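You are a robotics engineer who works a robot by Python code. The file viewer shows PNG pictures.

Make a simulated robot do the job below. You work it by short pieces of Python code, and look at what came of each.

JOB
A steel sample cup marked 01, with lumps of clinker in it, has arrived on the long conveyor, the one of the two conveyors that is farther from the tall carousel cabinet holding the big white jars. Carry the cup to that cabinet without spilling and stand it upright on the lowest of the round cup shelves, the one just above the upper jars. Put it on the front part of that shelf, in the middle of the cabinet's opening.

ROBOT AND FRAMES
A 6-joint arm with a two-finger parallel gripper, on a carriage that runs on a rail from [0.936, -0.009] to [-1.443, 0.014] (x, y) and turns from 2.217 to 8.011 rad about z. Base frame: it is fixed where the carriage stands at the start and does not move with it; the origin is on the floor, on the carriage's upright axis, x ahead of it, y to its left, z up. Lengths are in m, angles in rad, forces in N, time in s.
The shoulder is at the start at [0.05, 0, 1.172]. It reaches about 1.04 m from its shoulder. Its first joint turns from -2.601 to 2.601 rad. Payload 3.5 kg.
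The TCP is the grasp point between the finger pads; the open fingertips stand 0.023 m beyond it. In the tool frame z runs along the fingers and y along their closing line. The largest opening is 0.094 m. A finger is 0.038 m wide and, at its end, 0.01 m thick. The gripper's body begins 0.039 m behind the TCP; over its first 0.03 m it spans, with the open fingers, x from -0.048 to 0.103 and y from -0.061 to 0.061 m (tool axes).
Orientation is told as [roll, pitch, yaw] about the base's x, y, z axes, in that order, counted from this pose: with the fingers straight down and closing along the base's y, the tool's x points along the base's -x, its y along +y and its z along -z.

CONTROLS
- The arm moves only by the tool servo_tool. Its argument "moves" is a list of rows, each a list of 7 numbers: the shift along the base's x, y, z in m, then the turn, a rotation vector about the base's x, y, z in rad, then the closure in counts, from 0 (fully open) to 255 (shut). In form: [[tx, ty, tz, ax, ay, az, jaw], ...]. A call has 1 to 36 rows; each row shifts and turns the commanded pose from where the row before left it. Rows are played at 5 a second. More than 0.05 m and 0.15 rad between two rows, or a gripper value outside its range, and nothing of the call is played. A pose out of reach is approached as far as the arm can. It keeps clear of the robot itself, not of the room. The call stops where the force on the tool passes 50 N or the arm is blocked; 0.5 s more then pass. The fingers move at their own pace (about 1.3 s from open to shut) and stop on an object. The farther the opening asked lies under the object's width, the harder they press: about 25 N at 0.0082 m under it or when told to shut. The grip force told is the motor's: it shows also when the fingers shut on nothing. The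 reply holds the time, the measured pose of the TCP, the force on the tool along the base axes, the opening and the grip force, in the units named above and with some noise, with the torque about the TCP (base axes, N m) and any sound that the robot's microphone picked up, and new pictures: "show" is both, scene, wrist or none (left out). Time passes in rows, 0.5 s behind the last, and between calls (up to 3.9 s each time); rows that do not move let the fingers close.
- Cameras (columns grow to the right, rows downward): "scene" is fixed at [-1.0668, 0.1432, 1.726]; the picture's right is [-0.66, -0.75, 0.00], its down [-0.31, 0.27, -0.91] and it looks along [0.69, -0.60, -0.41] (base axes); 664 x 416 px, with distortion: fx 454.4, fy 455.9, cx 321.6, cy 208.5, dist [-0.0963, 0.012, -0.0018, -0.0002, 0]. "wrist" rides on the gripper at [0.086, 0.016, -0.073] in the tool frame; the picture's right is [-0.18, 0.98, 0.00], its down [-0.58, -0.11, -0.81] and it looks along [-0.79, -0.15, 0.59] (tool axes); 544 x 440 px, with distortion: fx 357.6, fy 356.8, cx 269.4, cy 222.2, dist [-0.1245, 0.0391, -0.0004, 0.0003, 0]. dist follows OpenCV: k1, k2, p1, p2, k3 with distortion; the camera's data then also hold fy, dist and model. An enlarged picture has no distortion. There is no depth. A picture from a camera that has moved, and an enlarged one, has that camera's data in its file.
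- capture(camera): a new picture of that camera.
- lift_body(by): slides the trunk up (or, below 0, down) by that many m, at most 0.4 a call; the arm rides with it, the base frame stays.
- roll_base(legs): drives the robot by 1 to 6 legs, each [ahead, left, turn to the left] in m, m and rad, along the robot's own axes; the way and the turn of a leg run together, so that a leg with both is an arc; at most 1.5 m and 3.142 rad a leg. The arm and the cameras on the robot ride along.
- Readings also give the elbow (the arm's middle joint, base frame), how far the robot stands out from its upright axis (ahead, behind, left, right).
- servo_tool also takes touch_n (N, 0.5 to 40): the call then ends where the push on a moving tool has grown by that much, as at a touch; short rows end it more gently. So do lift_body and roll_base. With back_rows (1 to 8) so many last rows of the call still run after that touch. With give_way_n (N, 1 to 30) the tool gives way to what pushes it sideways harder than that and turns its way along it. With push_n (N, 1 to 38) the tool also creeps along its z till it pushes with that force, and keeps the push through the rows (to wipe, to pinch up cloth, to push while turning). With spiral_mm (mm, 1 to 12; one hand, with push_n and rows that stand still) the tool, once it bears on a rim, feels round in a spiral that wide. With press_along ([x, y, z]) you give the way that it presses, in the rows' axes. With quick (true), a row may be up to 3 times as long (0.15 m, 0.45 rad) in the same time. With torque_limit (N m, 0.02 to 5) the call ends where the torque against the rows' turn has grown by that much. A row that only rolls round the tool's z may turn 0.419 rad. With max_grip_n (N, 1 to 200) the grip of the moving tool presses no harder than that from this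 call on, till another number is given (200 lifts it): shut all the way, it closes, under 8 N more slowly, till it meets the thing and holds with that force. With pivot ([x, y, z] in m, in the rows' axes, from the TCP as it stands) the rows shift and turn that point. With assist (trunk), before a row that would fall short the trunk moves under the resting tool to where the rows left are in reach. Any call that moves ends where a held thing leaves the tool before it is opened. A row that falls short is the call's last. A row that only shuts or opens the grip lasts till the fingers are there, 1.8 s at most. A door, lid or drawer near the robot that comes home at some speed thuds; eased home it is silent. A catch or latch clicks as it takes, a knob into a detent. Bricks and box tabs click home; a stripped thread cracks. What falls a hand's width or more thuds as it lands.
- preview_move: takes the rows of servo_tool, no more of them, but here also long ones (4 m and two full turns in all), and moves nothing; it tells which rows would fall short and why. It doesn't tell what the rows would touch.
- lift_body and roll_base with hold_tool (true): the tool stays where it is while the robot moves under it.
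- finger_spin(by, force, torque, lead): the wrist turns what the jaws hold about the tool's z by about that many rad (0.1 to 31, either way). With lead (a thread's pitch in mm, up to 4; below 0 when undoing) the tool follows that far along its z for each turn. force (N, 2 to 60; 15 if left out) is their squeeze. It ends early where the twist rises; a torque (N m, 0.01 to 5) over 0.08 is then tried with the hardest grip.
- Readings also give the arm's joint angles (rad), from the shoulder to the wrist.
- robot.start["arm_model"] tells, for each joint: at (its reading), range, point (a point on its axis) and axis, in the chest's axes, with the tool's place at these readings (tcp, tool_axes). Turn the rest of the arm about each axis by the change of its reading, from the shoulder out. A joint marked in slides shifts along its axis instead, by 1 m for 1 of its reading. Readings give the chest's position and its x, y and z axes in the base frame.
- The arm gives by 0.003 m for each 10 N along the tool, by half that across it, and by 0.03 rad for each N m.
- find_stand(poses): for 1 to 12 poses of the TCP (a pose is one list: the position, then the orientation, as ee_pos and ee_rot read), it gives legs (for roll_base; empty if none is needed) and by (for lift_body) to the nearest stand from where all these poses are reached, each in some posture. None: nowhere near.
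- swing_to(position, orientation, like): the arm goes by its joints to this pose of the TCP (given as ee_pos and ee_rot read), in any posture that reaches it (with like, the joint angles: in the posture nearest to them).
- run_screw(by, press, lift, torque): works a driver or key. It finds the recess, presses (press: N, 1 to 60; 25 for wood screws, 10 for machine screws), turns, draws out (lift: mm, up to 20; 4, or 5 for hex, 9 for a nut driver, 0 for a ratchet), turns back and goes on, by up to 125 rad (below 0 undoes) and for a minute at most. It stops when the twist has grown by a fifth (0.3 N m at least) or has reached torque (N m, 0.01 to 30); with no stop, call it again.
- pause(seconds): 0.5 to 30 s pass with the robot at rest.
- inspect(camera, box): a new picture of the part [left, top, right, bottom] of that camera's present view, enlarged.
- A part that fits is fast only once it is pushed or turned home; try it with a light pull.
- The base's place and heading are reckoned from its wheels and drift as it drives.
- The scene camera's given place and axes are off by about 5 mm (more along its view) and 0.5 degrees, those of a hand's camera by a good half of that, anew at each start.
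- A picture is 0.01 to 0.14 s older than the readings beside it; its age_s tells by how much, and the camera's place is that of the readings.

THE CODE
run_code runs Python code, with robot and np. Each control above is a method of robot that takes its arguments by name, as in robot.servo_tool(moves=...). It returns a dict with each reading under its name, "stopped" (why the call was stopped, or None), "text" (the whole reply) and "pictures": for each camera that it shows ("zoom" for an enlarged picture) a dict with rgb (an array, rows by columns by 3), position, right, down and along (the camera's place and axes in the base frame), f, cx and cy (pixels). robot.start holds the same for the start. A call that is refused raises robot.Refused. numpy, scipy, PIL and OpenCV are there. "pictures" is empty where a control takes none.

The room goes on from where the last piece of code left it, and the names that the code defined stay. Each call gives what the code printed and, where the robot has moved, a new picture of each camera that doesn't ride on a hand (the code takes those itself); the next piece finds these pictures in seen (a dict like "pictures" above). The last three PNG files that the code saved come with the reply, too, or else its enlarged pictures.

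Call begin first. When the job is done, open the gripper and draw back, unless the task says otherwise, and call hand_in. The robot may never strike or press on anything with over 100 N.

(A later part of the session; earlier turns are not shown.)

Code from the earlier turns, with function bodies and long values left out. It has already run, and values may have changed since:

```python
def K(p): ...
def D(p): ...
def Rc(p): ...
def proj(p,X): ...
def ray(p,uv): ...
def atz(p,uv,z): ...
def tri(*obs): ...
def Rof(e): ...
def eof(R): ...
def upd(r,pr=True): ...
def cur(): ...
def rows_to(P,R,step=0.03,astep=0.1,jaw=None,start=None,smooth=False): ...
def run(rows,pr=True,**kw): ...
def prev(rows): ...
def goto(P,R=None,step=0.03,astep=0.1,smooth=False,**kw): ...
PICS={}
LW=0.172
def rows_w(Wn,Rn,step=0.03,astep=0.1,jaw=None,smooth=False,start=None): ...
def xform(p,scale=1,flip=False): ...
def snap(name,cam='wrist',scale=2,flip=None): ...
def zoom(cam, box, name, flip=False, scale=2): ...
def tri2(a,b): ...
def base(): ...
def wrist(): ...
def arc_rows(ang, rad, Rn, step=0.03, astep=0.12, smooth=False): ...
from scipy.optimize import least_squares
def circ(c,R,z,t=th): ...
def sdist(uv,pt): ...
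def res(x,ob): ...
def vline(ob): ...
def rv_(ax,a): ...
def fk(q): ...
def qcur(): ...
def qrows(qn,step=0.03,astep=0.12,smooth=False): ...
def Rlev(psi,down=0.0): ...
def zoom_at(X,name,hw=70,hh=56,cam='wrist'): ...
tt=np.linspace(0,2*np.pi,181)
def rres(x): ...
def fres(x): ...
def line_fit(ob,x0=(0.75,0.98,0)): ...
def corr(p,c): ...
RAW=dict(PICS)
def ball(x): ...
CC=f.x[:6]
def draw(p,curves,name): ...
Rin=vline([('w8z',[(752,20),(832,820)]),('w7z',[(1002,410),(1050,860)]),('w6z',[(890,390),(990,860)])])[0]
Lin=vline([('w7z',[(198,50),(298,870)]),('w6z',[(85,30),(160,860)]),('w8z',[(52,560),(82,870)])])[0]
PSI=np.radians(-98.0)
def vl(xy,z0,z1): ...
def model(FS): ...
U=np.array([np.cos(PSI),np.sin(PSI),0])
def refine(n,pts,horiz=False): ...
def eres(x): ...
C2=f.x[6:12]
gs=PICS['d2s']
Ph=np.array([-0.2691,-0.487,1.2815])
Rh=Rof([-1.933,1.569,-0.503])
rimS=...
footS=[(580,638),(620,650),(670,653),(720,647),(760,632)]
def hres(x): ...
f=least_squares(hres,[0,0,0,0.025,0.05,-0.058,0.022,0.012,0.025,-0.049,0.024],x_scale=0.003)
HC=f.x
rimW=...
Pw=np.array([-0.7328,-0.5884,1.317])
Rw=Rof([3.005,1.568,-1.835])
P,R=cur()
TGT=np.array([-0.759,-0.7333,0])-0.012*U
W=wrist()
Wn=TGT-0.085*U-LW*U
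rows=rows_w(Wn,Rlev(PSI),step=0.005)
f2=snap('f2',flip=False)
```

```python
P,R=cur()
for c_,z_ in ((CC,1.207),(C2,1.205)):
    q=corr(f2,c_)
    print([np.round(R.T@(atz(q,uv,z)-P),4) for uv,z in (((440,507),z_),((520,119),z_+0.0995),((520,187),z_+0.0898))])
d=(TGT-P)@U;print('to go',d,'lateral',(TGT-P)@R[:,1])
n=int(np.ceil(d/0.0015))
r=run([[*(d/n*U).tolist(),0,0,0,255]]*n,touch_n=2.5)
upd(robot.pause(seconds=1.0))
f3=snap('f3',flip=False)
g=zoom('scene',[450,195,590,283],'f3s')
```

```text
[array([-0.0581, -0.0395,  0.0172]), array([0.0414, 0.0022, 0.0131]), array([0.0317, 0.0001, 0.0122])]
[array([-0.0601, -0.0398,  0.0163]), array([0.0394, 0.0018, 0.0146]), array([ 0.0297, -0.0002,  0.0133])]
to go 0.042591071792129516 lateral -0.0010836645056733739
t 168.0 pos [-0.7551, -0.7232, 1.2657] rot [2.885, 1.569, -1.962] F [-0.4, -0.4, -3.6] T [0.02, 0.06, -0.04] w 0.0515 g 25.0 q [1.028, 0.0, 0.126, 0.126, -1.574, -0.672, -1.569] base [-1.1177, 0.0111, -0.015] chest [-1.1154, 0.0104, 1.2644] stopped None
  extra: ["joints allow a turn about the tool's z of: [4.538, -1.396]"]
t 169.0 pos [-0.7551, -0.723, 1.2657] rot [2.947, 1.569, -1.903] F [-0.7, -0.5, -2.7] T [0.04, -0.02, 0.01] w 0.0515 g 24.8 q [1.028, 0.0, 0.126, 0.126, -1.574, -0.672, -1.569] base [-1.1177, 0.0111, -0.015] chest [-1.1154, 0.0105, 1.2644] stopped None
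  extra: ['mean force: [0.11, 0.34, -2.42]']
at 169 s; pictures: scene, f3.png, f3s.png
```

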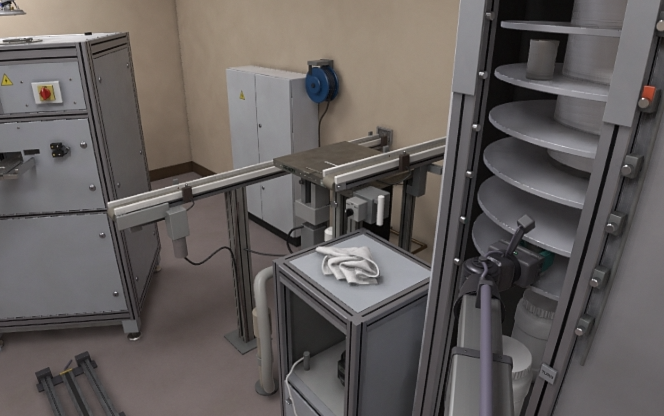

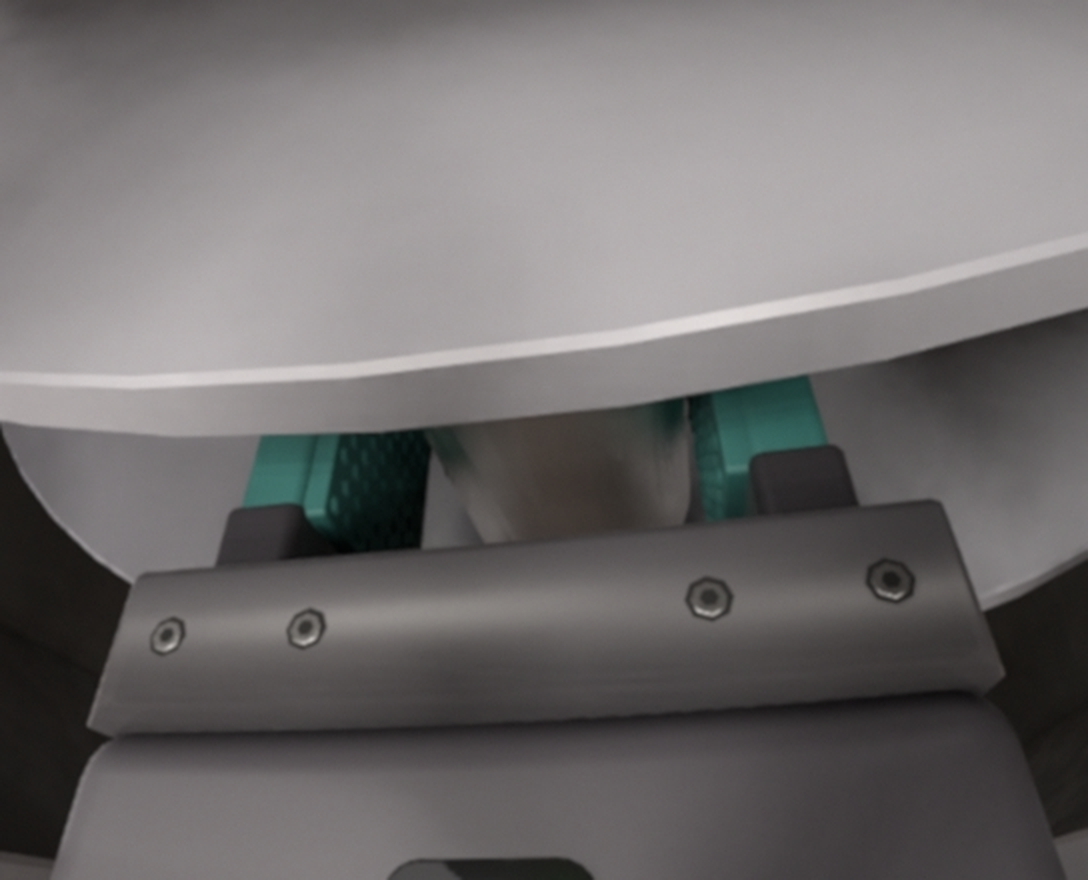

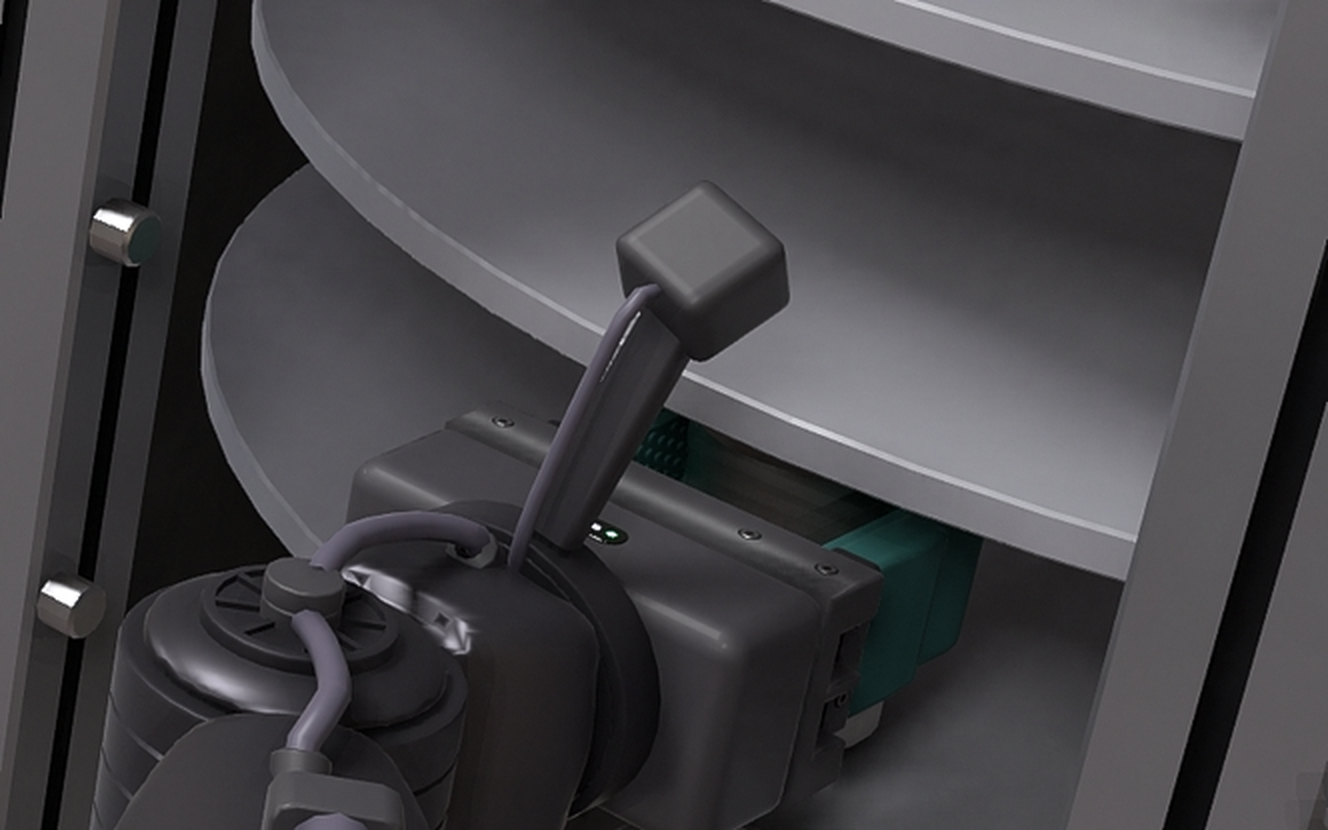

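```python
def meanF(t=1.0):
    r=upd(robot.pause(seconds=t),False); return np.array(r['mean force']),r
for i,dz in enumerate([0.003]+[0.001]*12):
    r=upd(robot.lift_body(by=-dz,touch_n=3),False)
    F,r2=meanF()
    print(i,r['stopped'],r2['ee_pos'],r2['chest position'][2],F,r2['ft_torque'],r2['width'])
    if r['stopped'] or F[2]>-1.0: break
f4=snap('f4',flip=False)
g=zoom('scene',[480,230,580,293],'f4s')
```

```text
0 None [-0.7573, -0.7214, 1.2614] 1.2621 [-0.12 -0.1  -2.19] [0.02, 0.03, 0.0] 0.0515
1 None [-0.7572, -0.7216, 1.2607] 1.2621 [-0.12  0.1  -2.44] [0.01, 0.02, 0.01] 0.0515
2 None [-0.7575, -0.7214, 1.2593] 1.2587 [ 0.02  0.13 -2.45] [0.01, 0.01, 0.02] 0.0515
3 the force on the tool changed by as much as was asked; the commanded pose is now the measured one [-0.7573, -0.7217, 1.2594] 1.2588 [ 0.05 -0.15 -2.26] [-0.01, -0.01, 0.01] 0.0515
at 176 s; pictures: scene, f4.png, f4s.png
```

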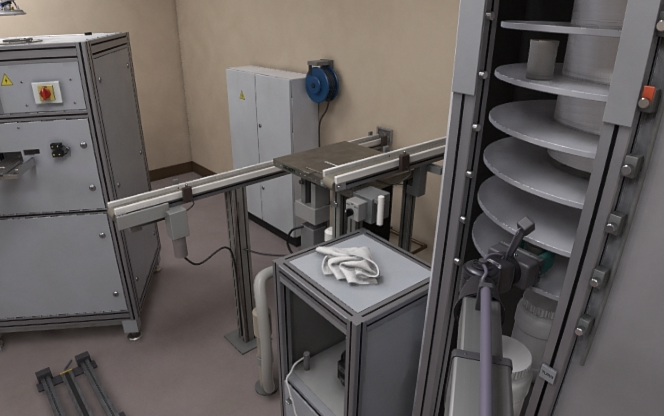

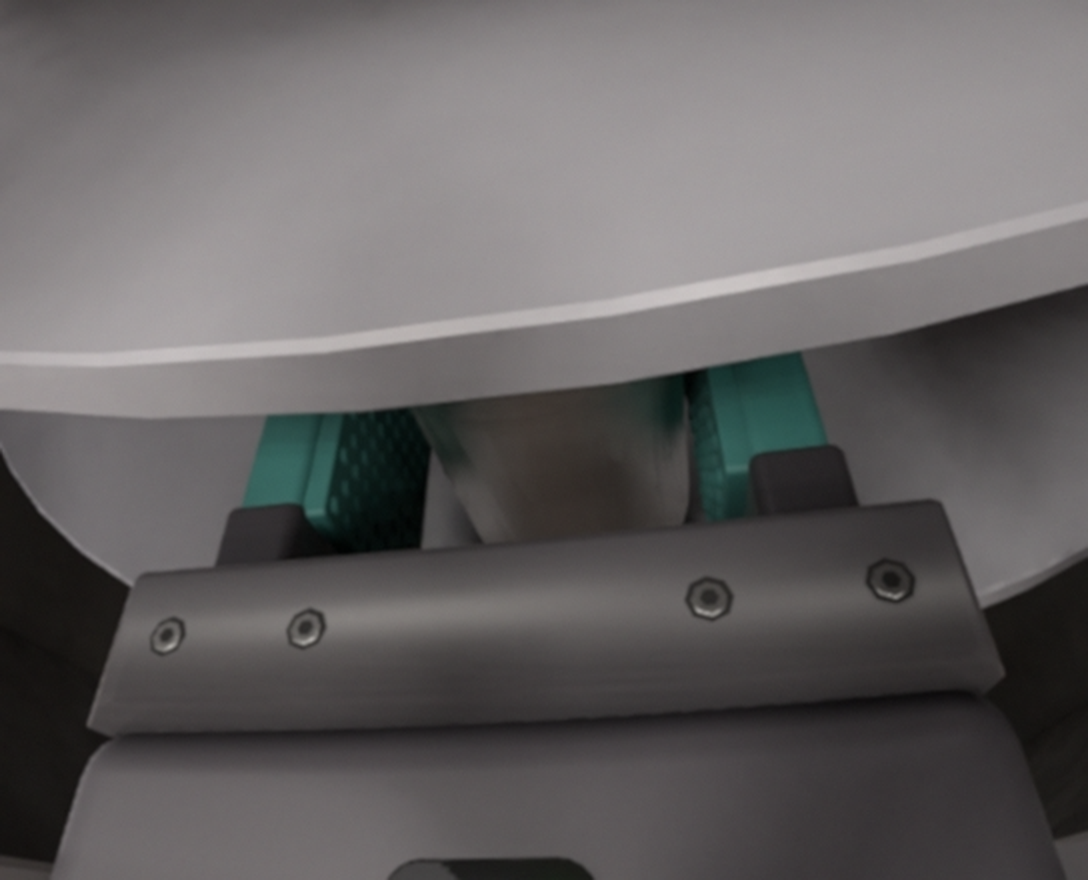

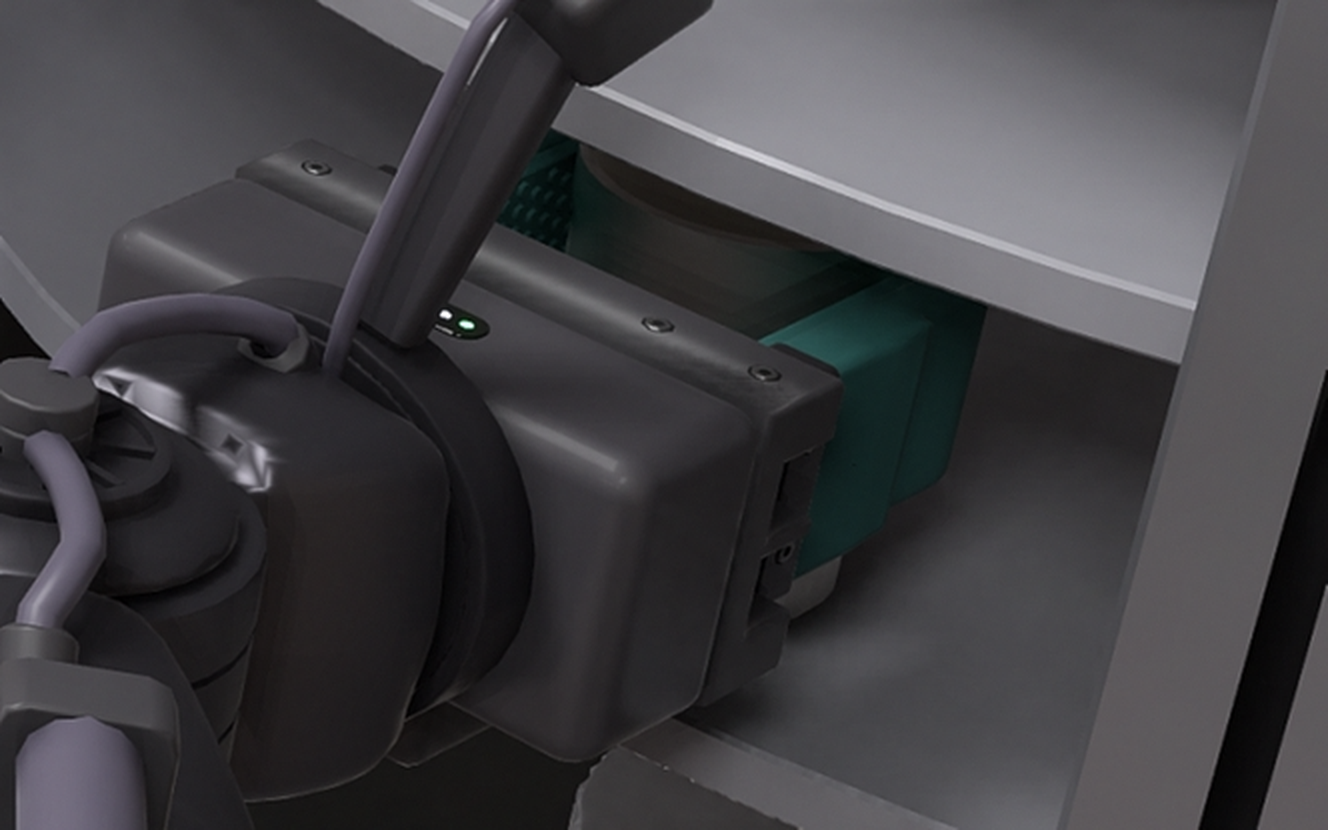

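```python
for i,dz in enumerate([0.0008]*8):
    r=upd(robot.lift_body(by=-dz,touch_n=8),False)
    F,r2=meanF()
    print(i,r['stopped'],r['force'],r2['ee_pos'],r2['chest position'][2],F,r2['ft_torque'],r2['width'])
    if r['stopped'] or F[2]>-1.0: break
f5=snap('f5',flip=False)
g=zoom('scene',[480,230,580,293],'f5s')
```

```text
0 the force on the tool changed by as much as was asked; the commanded pose is now the measured one [0.7, 0.6, -1.6] [-0.758, -0.7218, 1.2582] 1.2588 [ 0.08  0.1  -2.59] [0.01, 0.02, 0.02] 0.0515
at 178 s; pictures: scene, f5.png, f5s.png
```

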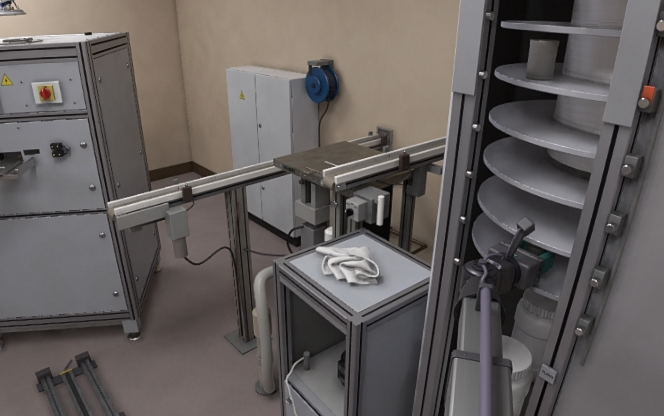

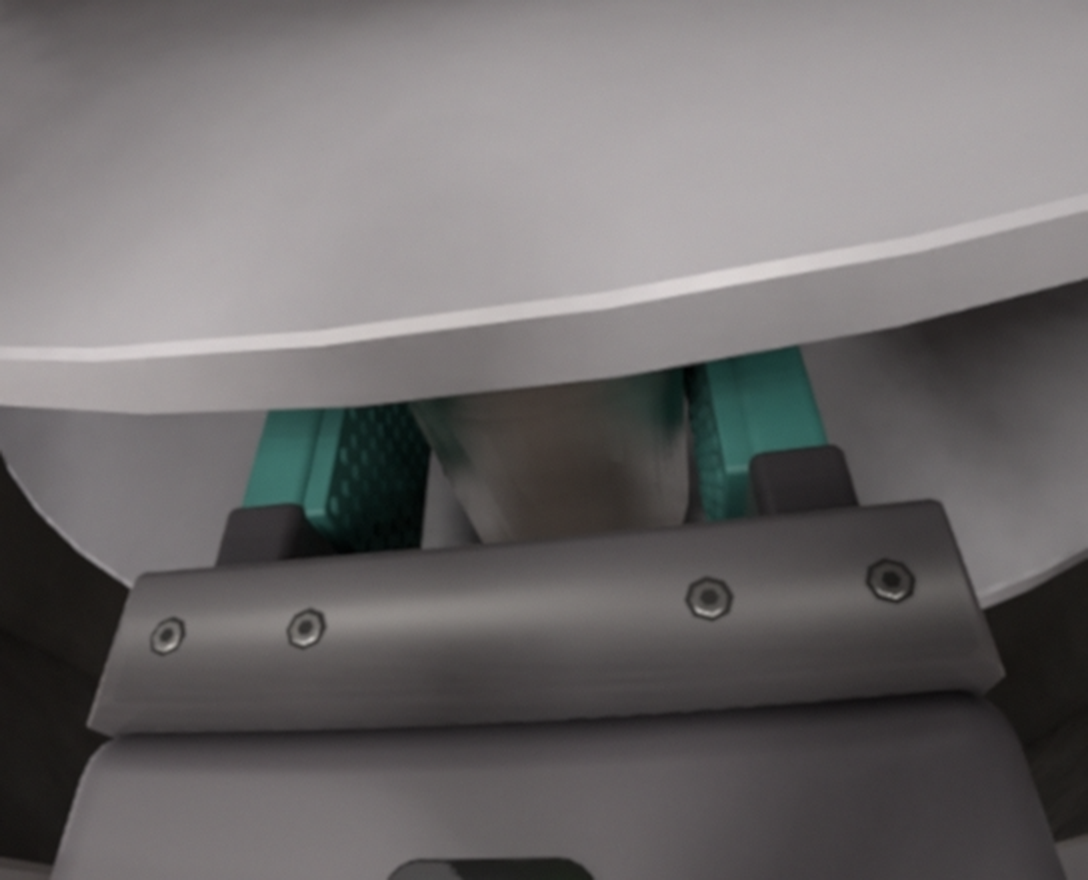

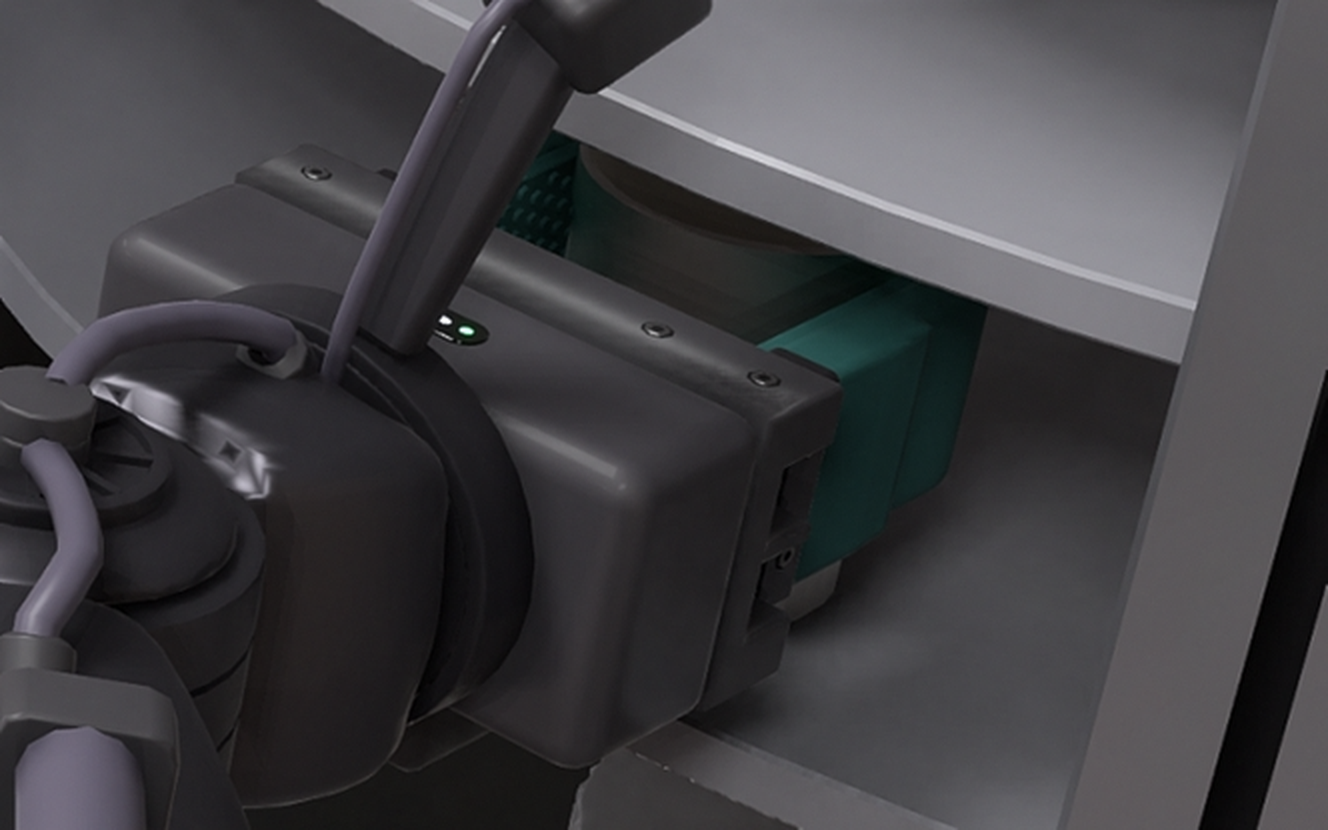

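```python
for i,dz in enumerate([0.0005]*5):
    r=upd(robot.lift_body(by=-dz),False)
    F,r2=meanF()
    print(i,r['stopped'],r['force'],r2['ee_pos'],r2['chest position'][2],F,r2['ft_torque'],r2['width'])
    if r['stopped'] or F[2]>-1.0: break
g=zoom('scene',[480,230,580,293],'f6s')
```

```text
0 None [-0.1, -0.2, 0.9] [-0.7581, -0.7218, 1.2581] 1.2588 [ 0.14 -0.44  1.28] [0.02, -0.1, -0.01] 0.0515
at 179 s; pictures: scene, f6s.png
```

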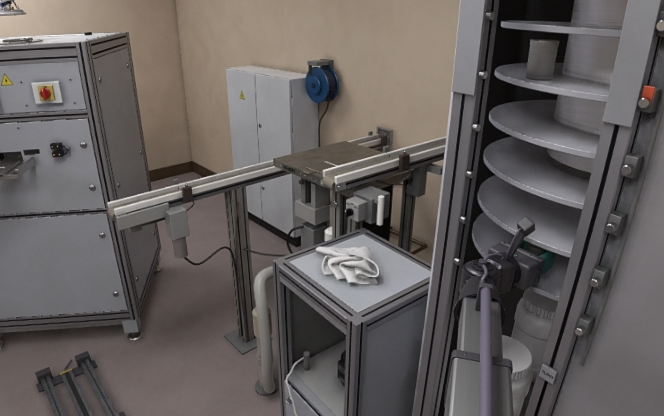

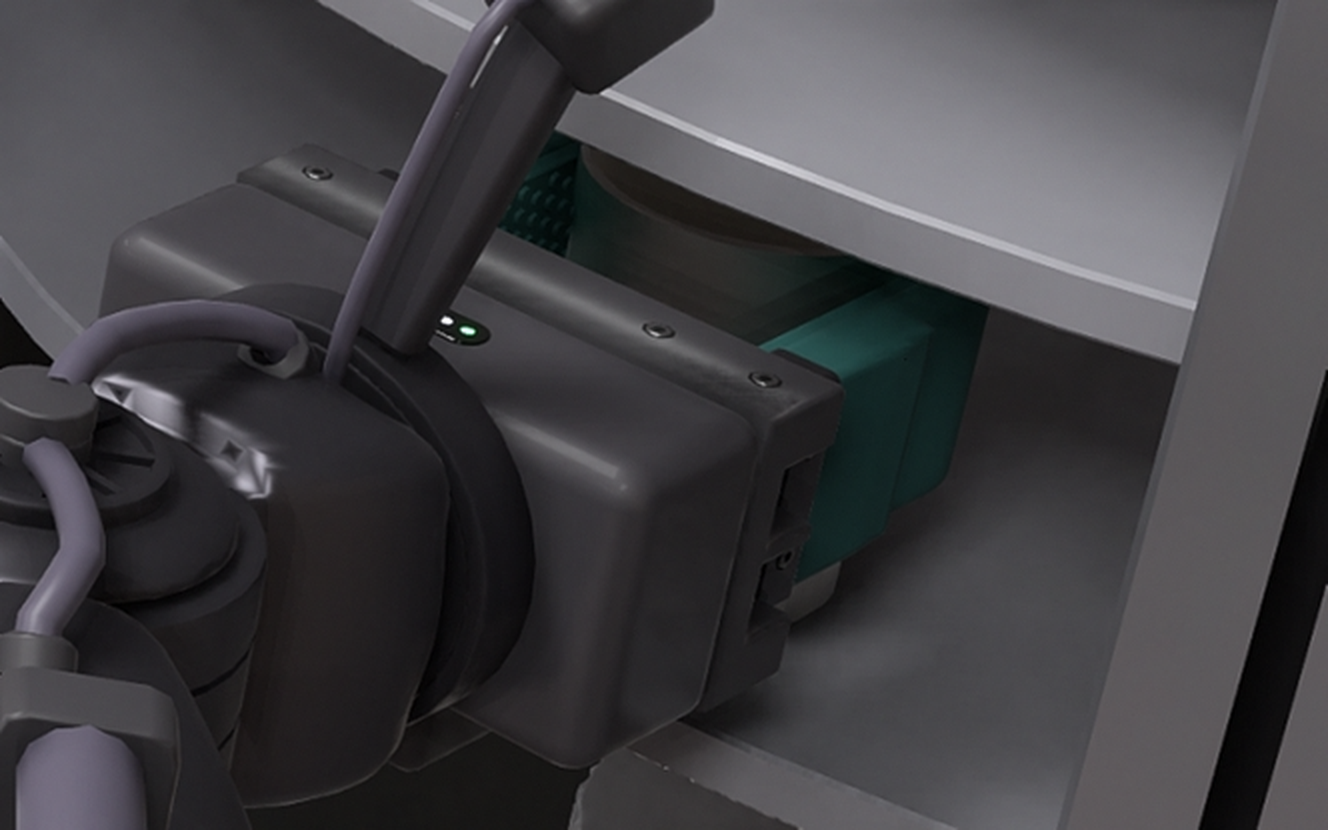

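```python
r=run([[0,0,0,0,0,0,105],[0,0,0,0,0,0,105]])
r=run([[0,0,0,0,0,0,j] for j in (90,70,50,30)])
F,r2=meanF();print(F,r2['width'],r2['ee_pos'])
f7=snap('f7',flip=False)
g=zoom('scene',[480,230,580,293],'f7s')
```

```text
t 180.0 pos [-0.7581, -0.7218, 1.2581] rot [-2.643, 1.567, -1.212] F [0.8, 0.0, 0.2] T [0.0, 0.0, -0.02] w 0.055 g 0.0 q [1.03, 0.0, 0.126, 0.126, -1.576, -0.67, -1.564] base [-1.1177, 0.0111, -0.015] chest [-1.1159, 0.0108, 1.2588] stopped None
  extra: ['mean force: [-0.18, -0.25, 0.96]', "joints allow a turn about the tool's z of: [4.538, -1.396]"]
t 182.0 pos [-0.758, -0.7218, 1.258] rot [-2.662, 1.567, -1.23] F [-0.3, -0.1, 0.5] T [0.01, 0.0, -0.04] w 0.0832 g 0.1 q [1.03, 0.0, 0.126, 0.126, -1.576, -0.67, -1.564] base [-1.1177, 0.0111, -0.015] chest [-1.1159, 0.0107, 1.2588] stopped None
  extra: ['mean force: [0.14, -0.12, -0.01]', "joints allow a turn about the tool's z of: [4.538, -1.396]"]
[-0.24  0.    0.16] 0.0832 [-0.758, -0.7218, 1.258]
at 183 s; pictures: scene, f7.png, f7s.png
```

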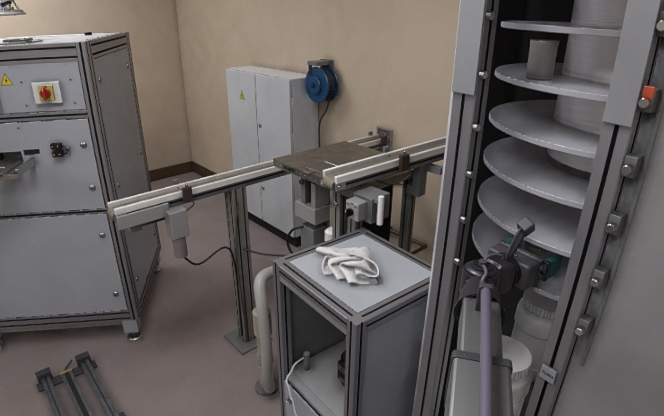

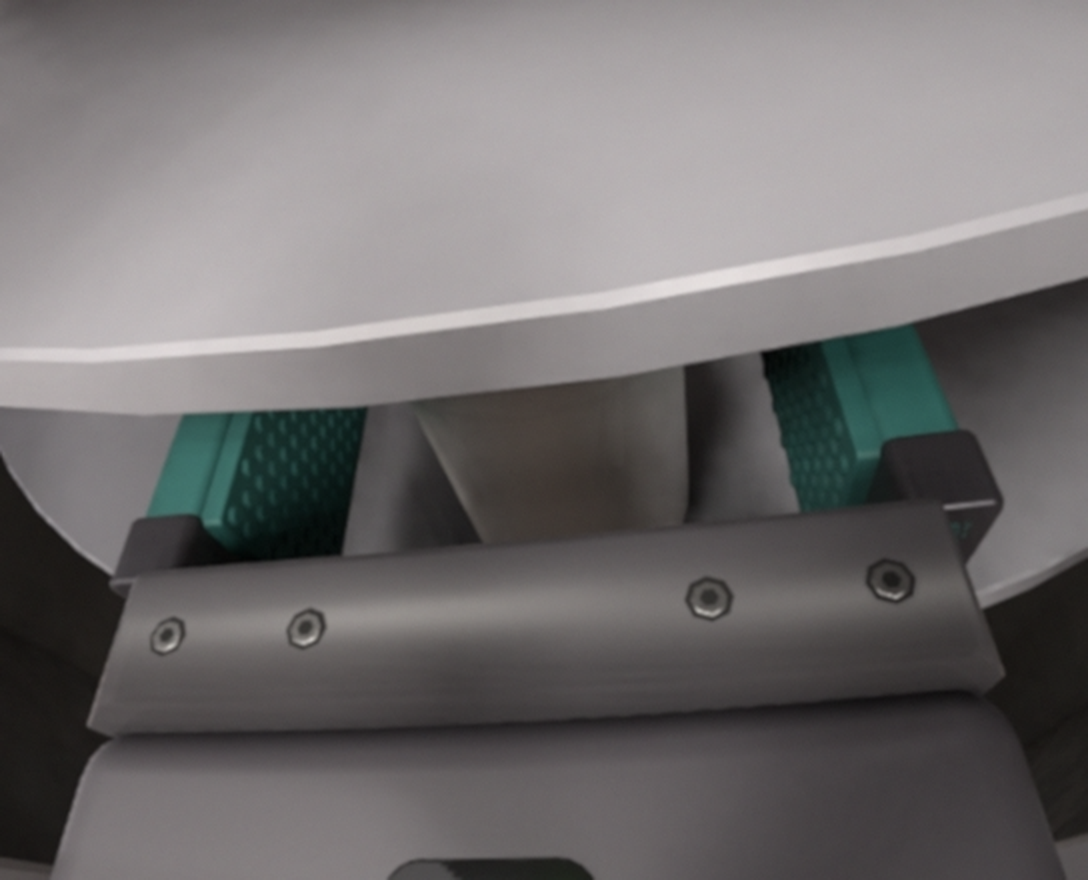

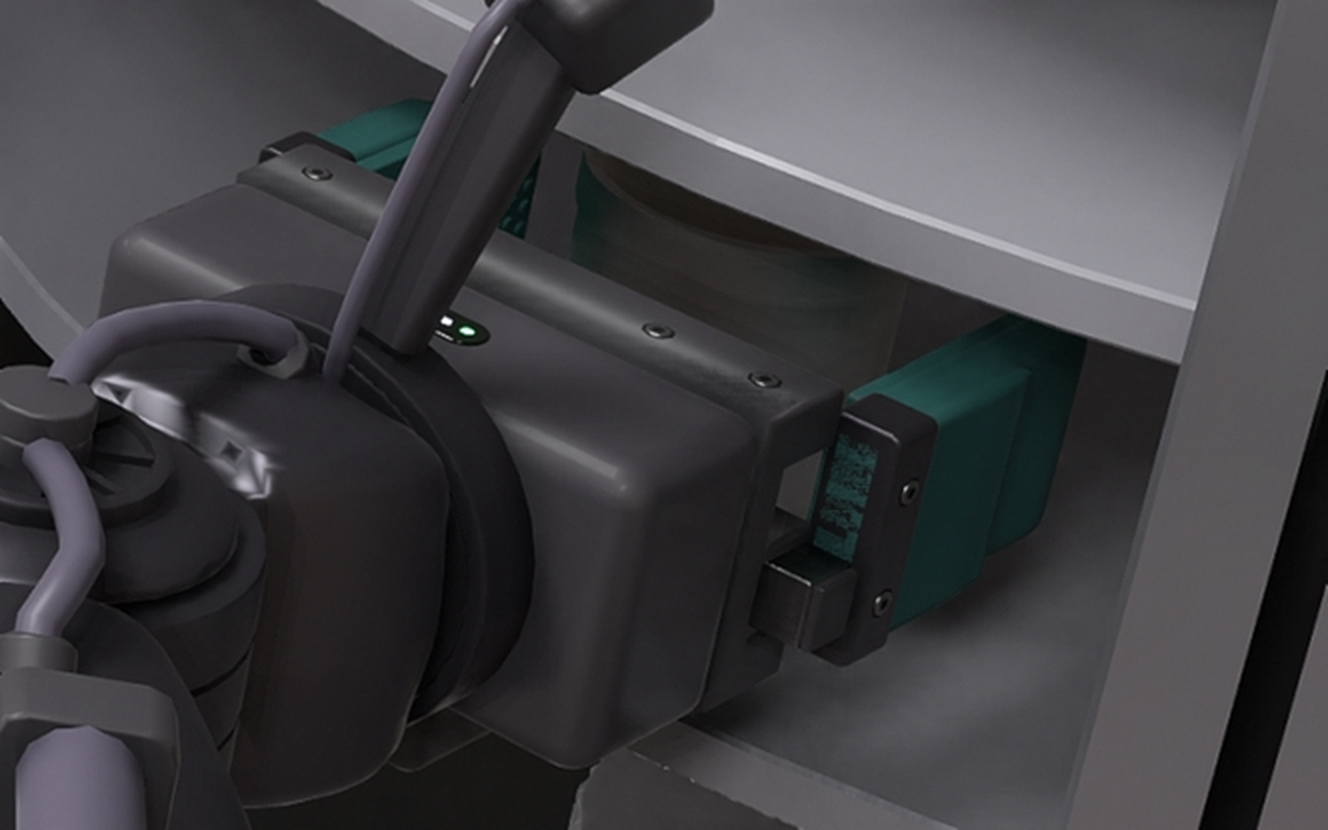

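```python
r=run([[*(-0.004*U).tolist(),0,0,0,30]]*25,touch_n=4)
upd(robot.pause(seconds=0.5))
h1=snap('h1',flip=False)
if not r['stopped']:
    r=run([[*(-0.01*U).tolist(),0,0,0,30]]*14,touch_n=5)
    r=run([[0,0,0,0,0,0,0]])
upd(robot.pause(seconds=1.0))
h2=snap('h2',flip=False)
g=zoom('scene',[440,195,620,308],'h2s')
```

```text
t 188.4 pos [-0.7418, -0.622, 1.2574] rot [-2.688, 1.564, -1.255] F [-0.5, 0.8, 0.5] T [-0.02, -0.02, -0.01] w 0.0832 g 0.0 q [0.918, 0.0, 0.089, 0.089, -1.576, -0.782, -1.566] base [-1.1177, 0.011, -0.015] chest [-1.1159, 0.0109, 1.2588] stopped None
  extra: ["joints allow a turn about the tool's z of: [4.538, -1.396]"]
t 188.9 pos [-0.7417, -0.6223, 1.2573] rot [-2.674, 1.567, -1.239] F [0.4, -0.7, 0.8] T [-0.03, 0.02, -0.01] w 0.0832 g 0.0 q [0.918, 0.0, 0.089, 0.089, -1.576, -0.782, -1.566] base [-1.1177, 0.0111, -0.015] chest [-1.1159, 0.0107, 1.2588] stopped None
  extra: ['mean force: [0.67, -0.4, -0.26]']
t 194.9 pos [-0.7229, -0.4842, 1.2605] rot [-2.674, 1.57, -1.241] F [0.5, 0.4, -0.2] T [0.01, -0.04, -0.04] w 0.0832 g 0.0 q [0.714, 0.0, 0.044, 0.044, -1.574, -0.984, -1.567] base [-1.1177, 0.011, -0.015] chest [-1.1159, 0.0109, 1.2588] stopped None
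  extra: ["joints allow a turn about the tool's z of: [4.538, -1.396]"]
t 195.7 pos [-0.723, -0.4846, 1.2604] rot [-2.642, 1.567, -1.209] F [0.3, 0.6, -0.5] T [0.02, 0.02, 0.0] w 0.0939 g 0.0 q [0.716, 0.0, 0.044, 0.044, -1.574, -0.984, -1.567] base [-1.1177, 0.0111, -0.015] chest [-1.1159, 0.0108, 1.2588] stopped None
  extra: ['mean force: [-0.25, 0.18, -0.14]', "joints allow a turn about the tool's z of: [4.538, -1.396]"]
t 196.7 pos [-0.723, -0.4846, 1.2604] rot [-2.641, 1.566, -1.206] F [0.7, -0.2, 0.6] T [0.05, -0.01, 0.02] w 0.0939 g 0.0 q [0.716, 0.0, 0.044, 0.044, -1.574, -0.984, -1.567] base [-1.1177, 0.0111, -0.015] chest [-1.1159, 0.0108, 1.2588] stopped None
  extra: ['mean force: [-0.09, -0.21, -0.13]']
at 197 s; pictures: scene, h1.png, h2.png, h2s.png
```

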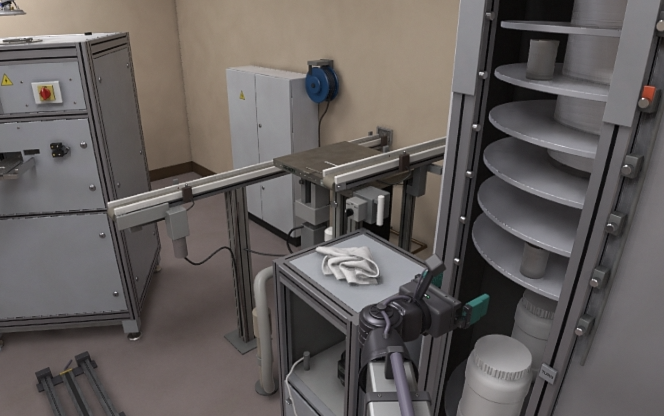

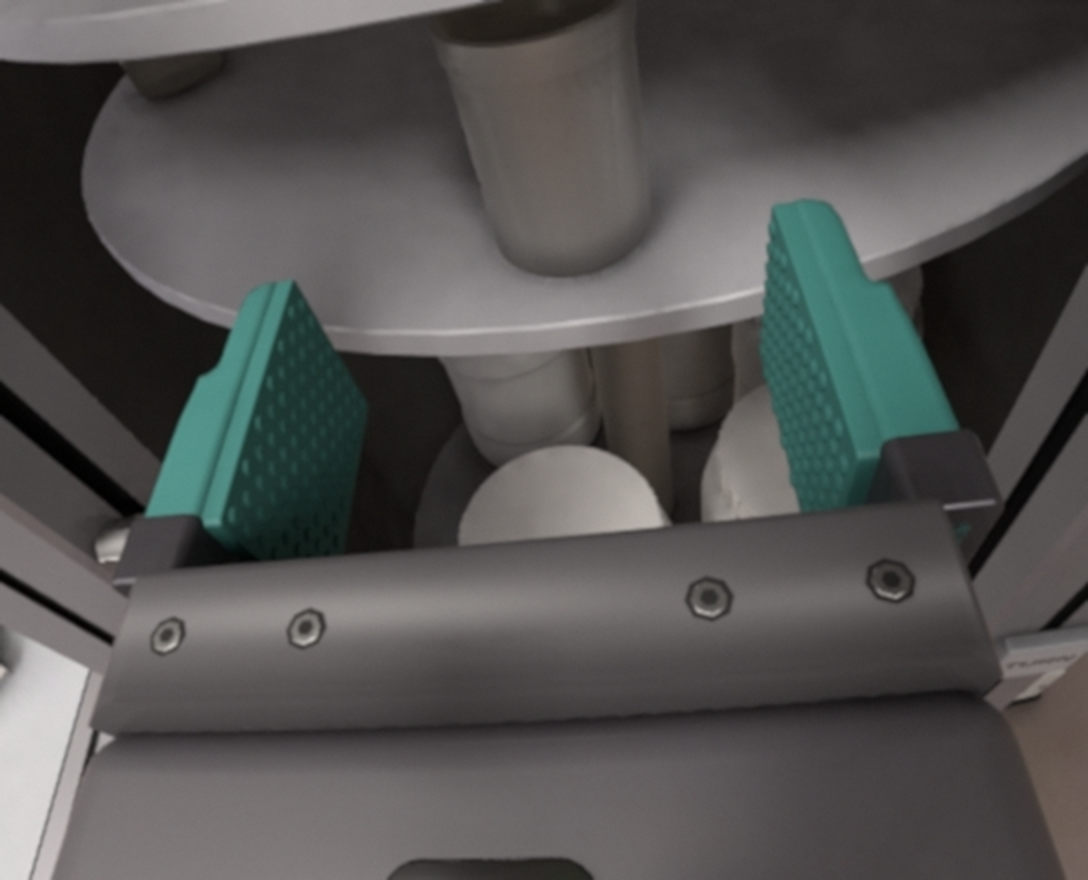

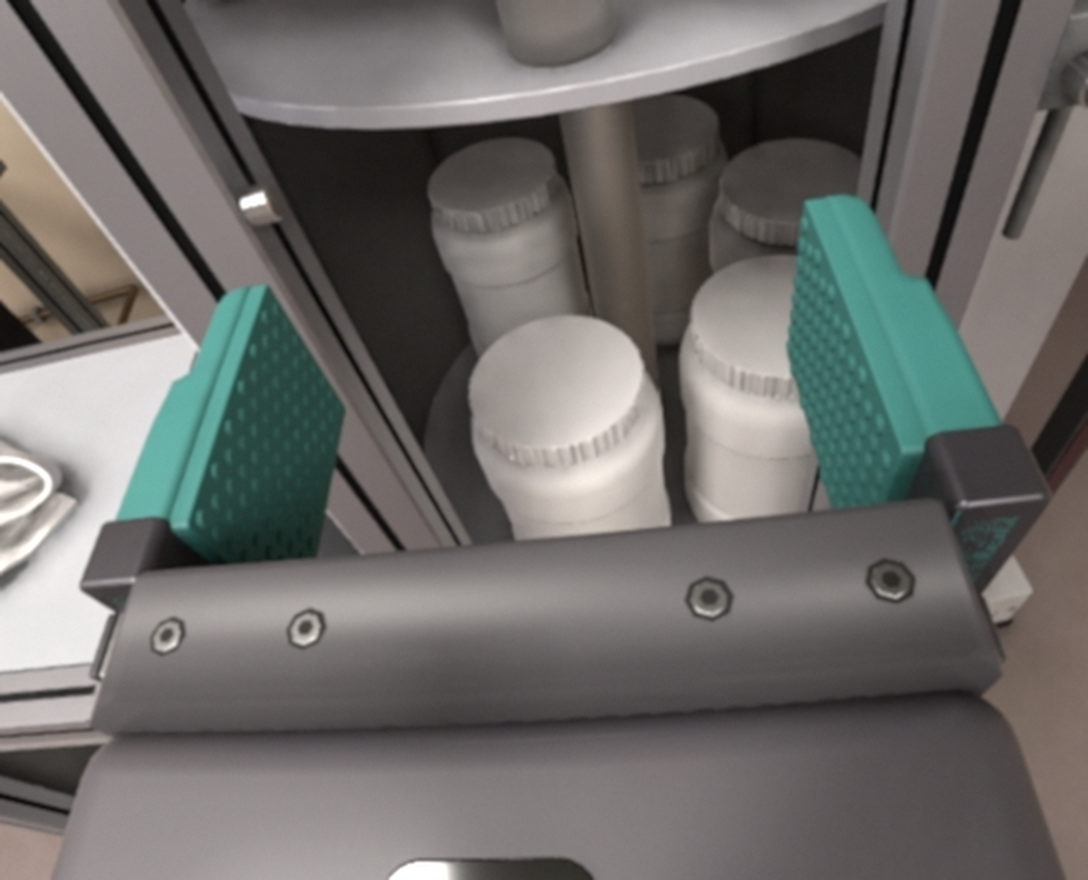

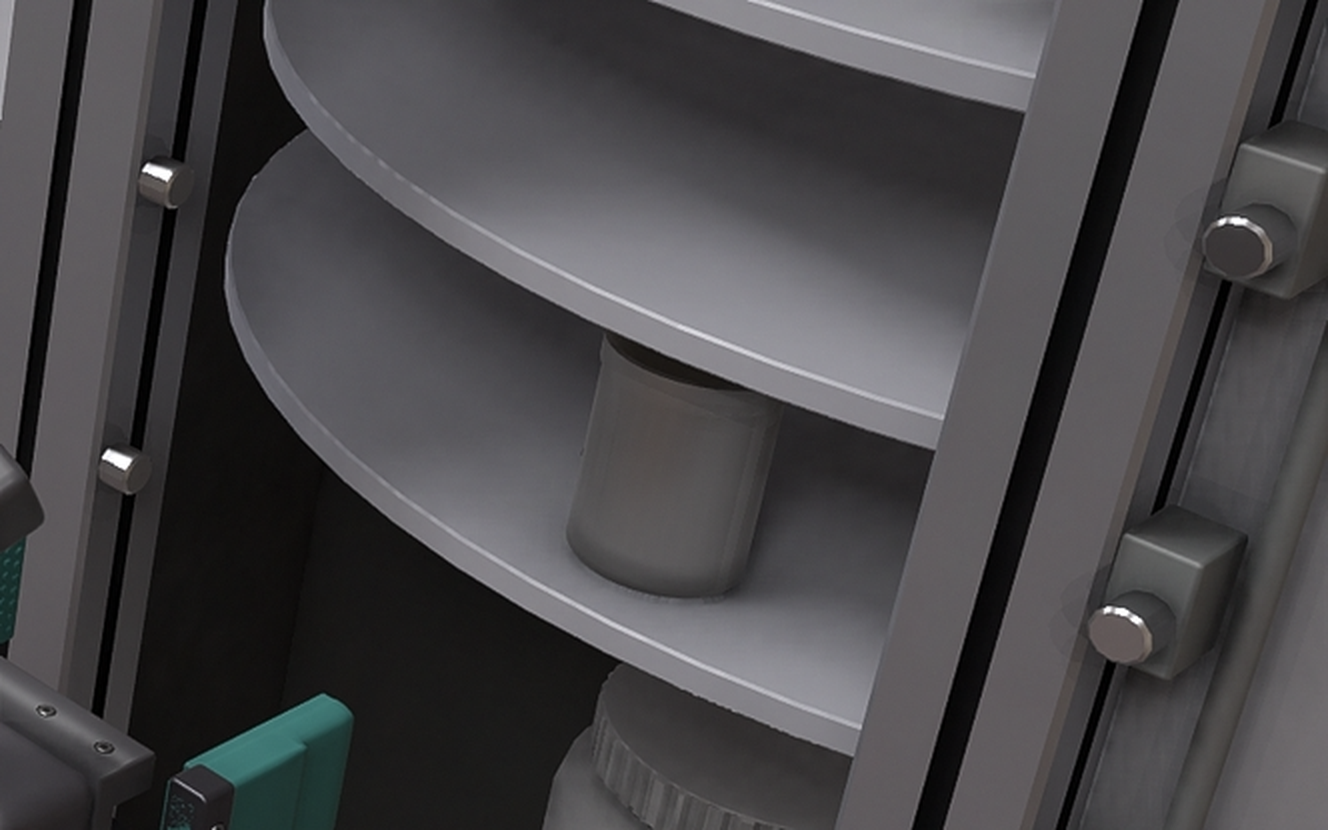

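```python
q=corr(h1,CC)
pts=[(503,252),(530,271),(565,277),(605,268),(640,240)]
def cres(x):
    uv=proj(q,circ(x,0.024,1.207,np.linspace(-0.3,3.3,100)));return [sdist(uv,np.array(p_,float)) for p_ in pts]
c=least_squares(cres,[-0.759,-0.733],x_scale=0.003).x
e=atz(q,(575,318),1.207)
mid=(Rin+Lin)/2;t=(Lin-Rin)/np.linalg.norm(Lin-Rin)
print('cup',c,'centre inside edge',np.linalg.norm(c-e[:2]),'sideways from the middle of the opening',(c-mid)@t)
upd(robot.pause(seconds=3))
zoom('scene',[95,160,260,263],'k1');snap('k2','scene');
```

```text
cup [-0.7595 -0.7373] centre inside edge 0.04234787353765204 sideways from the middle of the opening -0.005930496814140218
t 199.7 pos [-0.723, -0.4846, 1.2604] rot [-2.641, 1.566, -1.206] F [-0.1, -0.1, -0.5] T [0.01, 0.0, 0.01] w 0.0939 g 0.2 q [0.716, 0.0, 0.044, 0.044, -1.574, -0.984, -1.567] base [-1.1177, 0.0111, -0.015] chest [-1.1159, 0.0108, 1.2588] stopped None
  extra: ['mean force: [-0.1, -0.03, 0.12]']
at 200 s; pictures: scene, k1.png, k2.png
```

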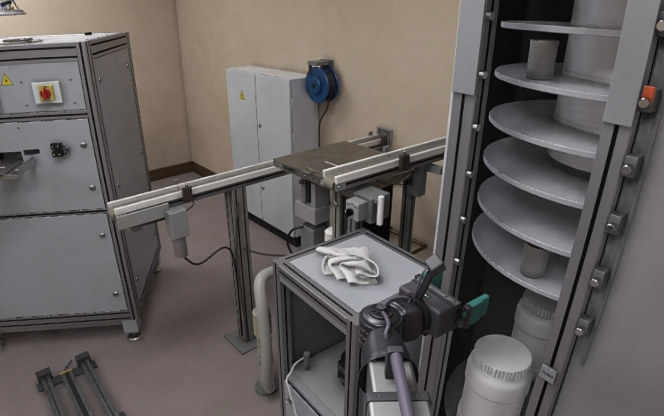

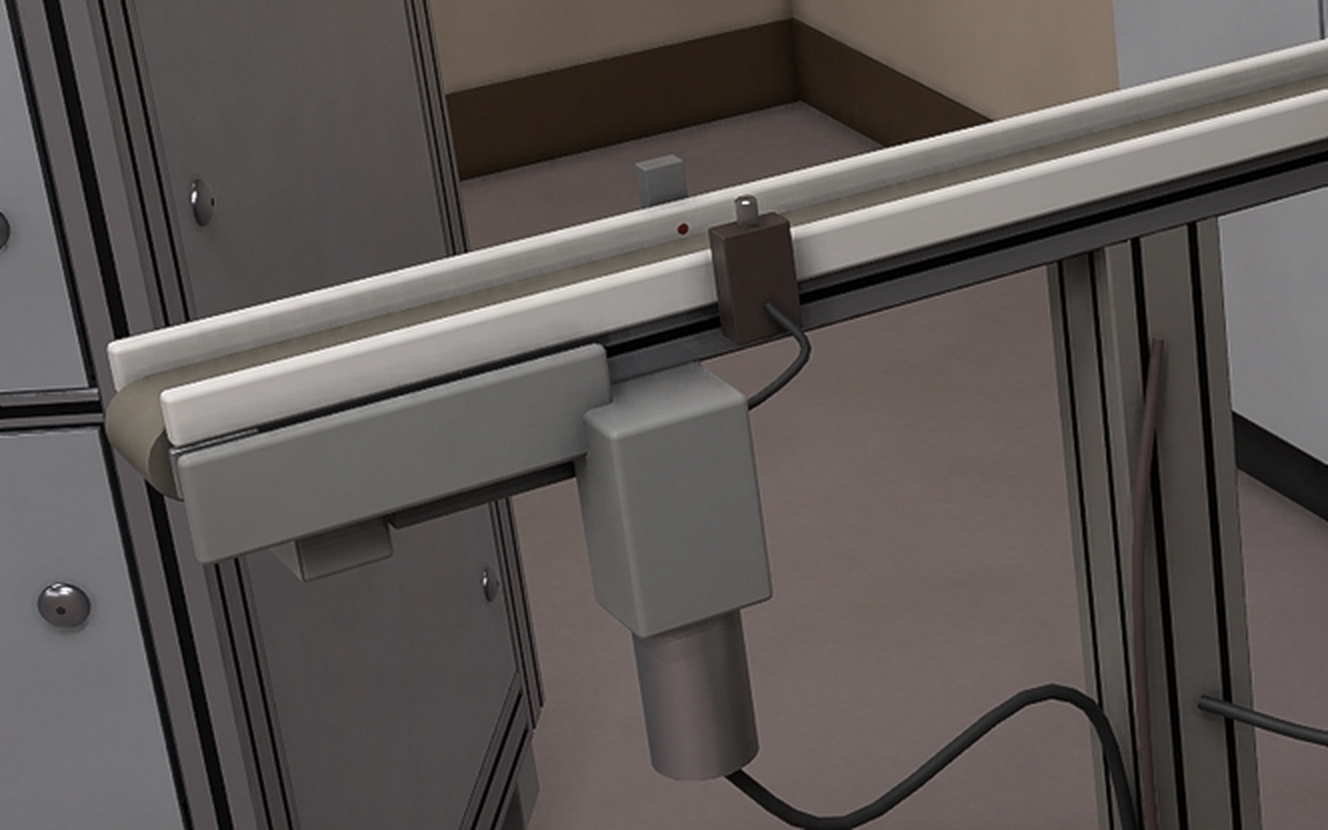

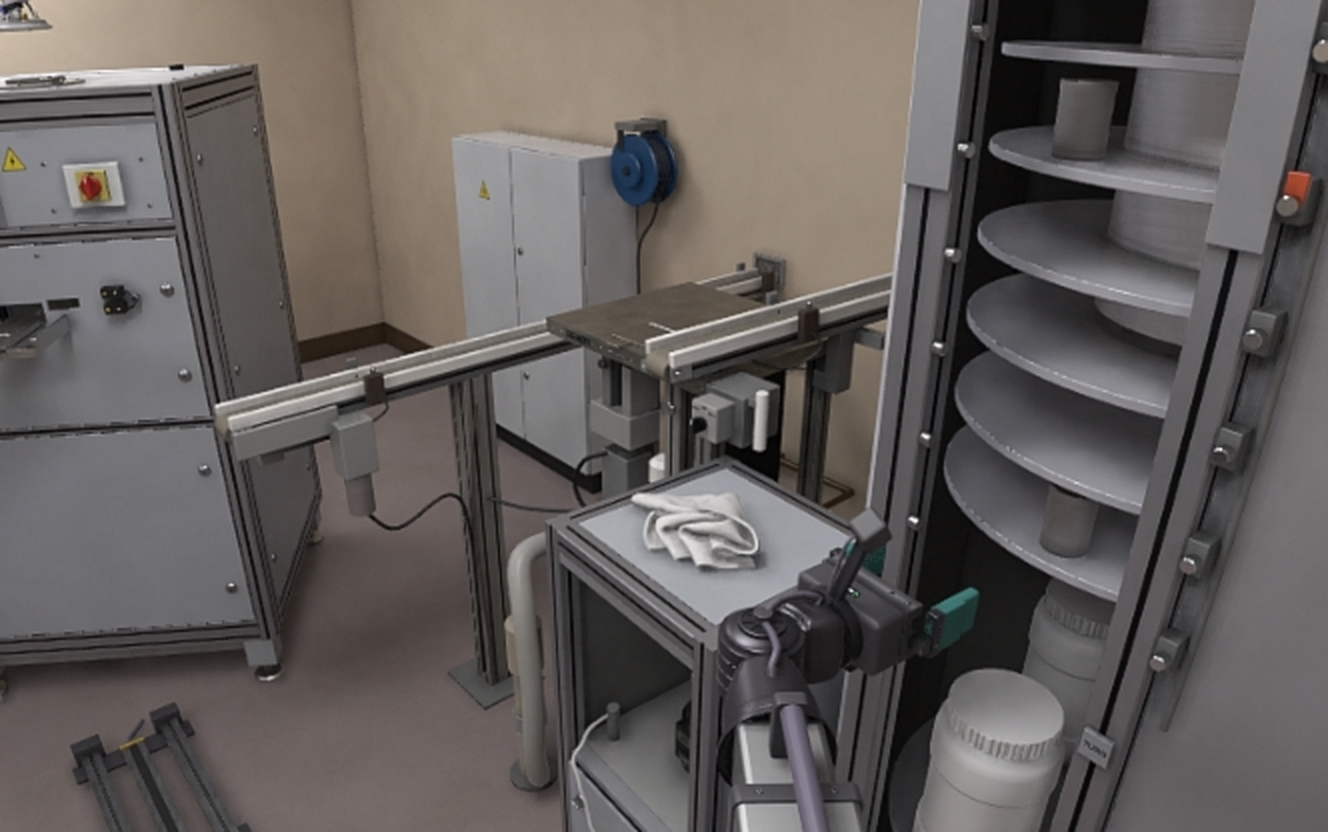

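Request:
hand_in()

```text
Handed in.
```

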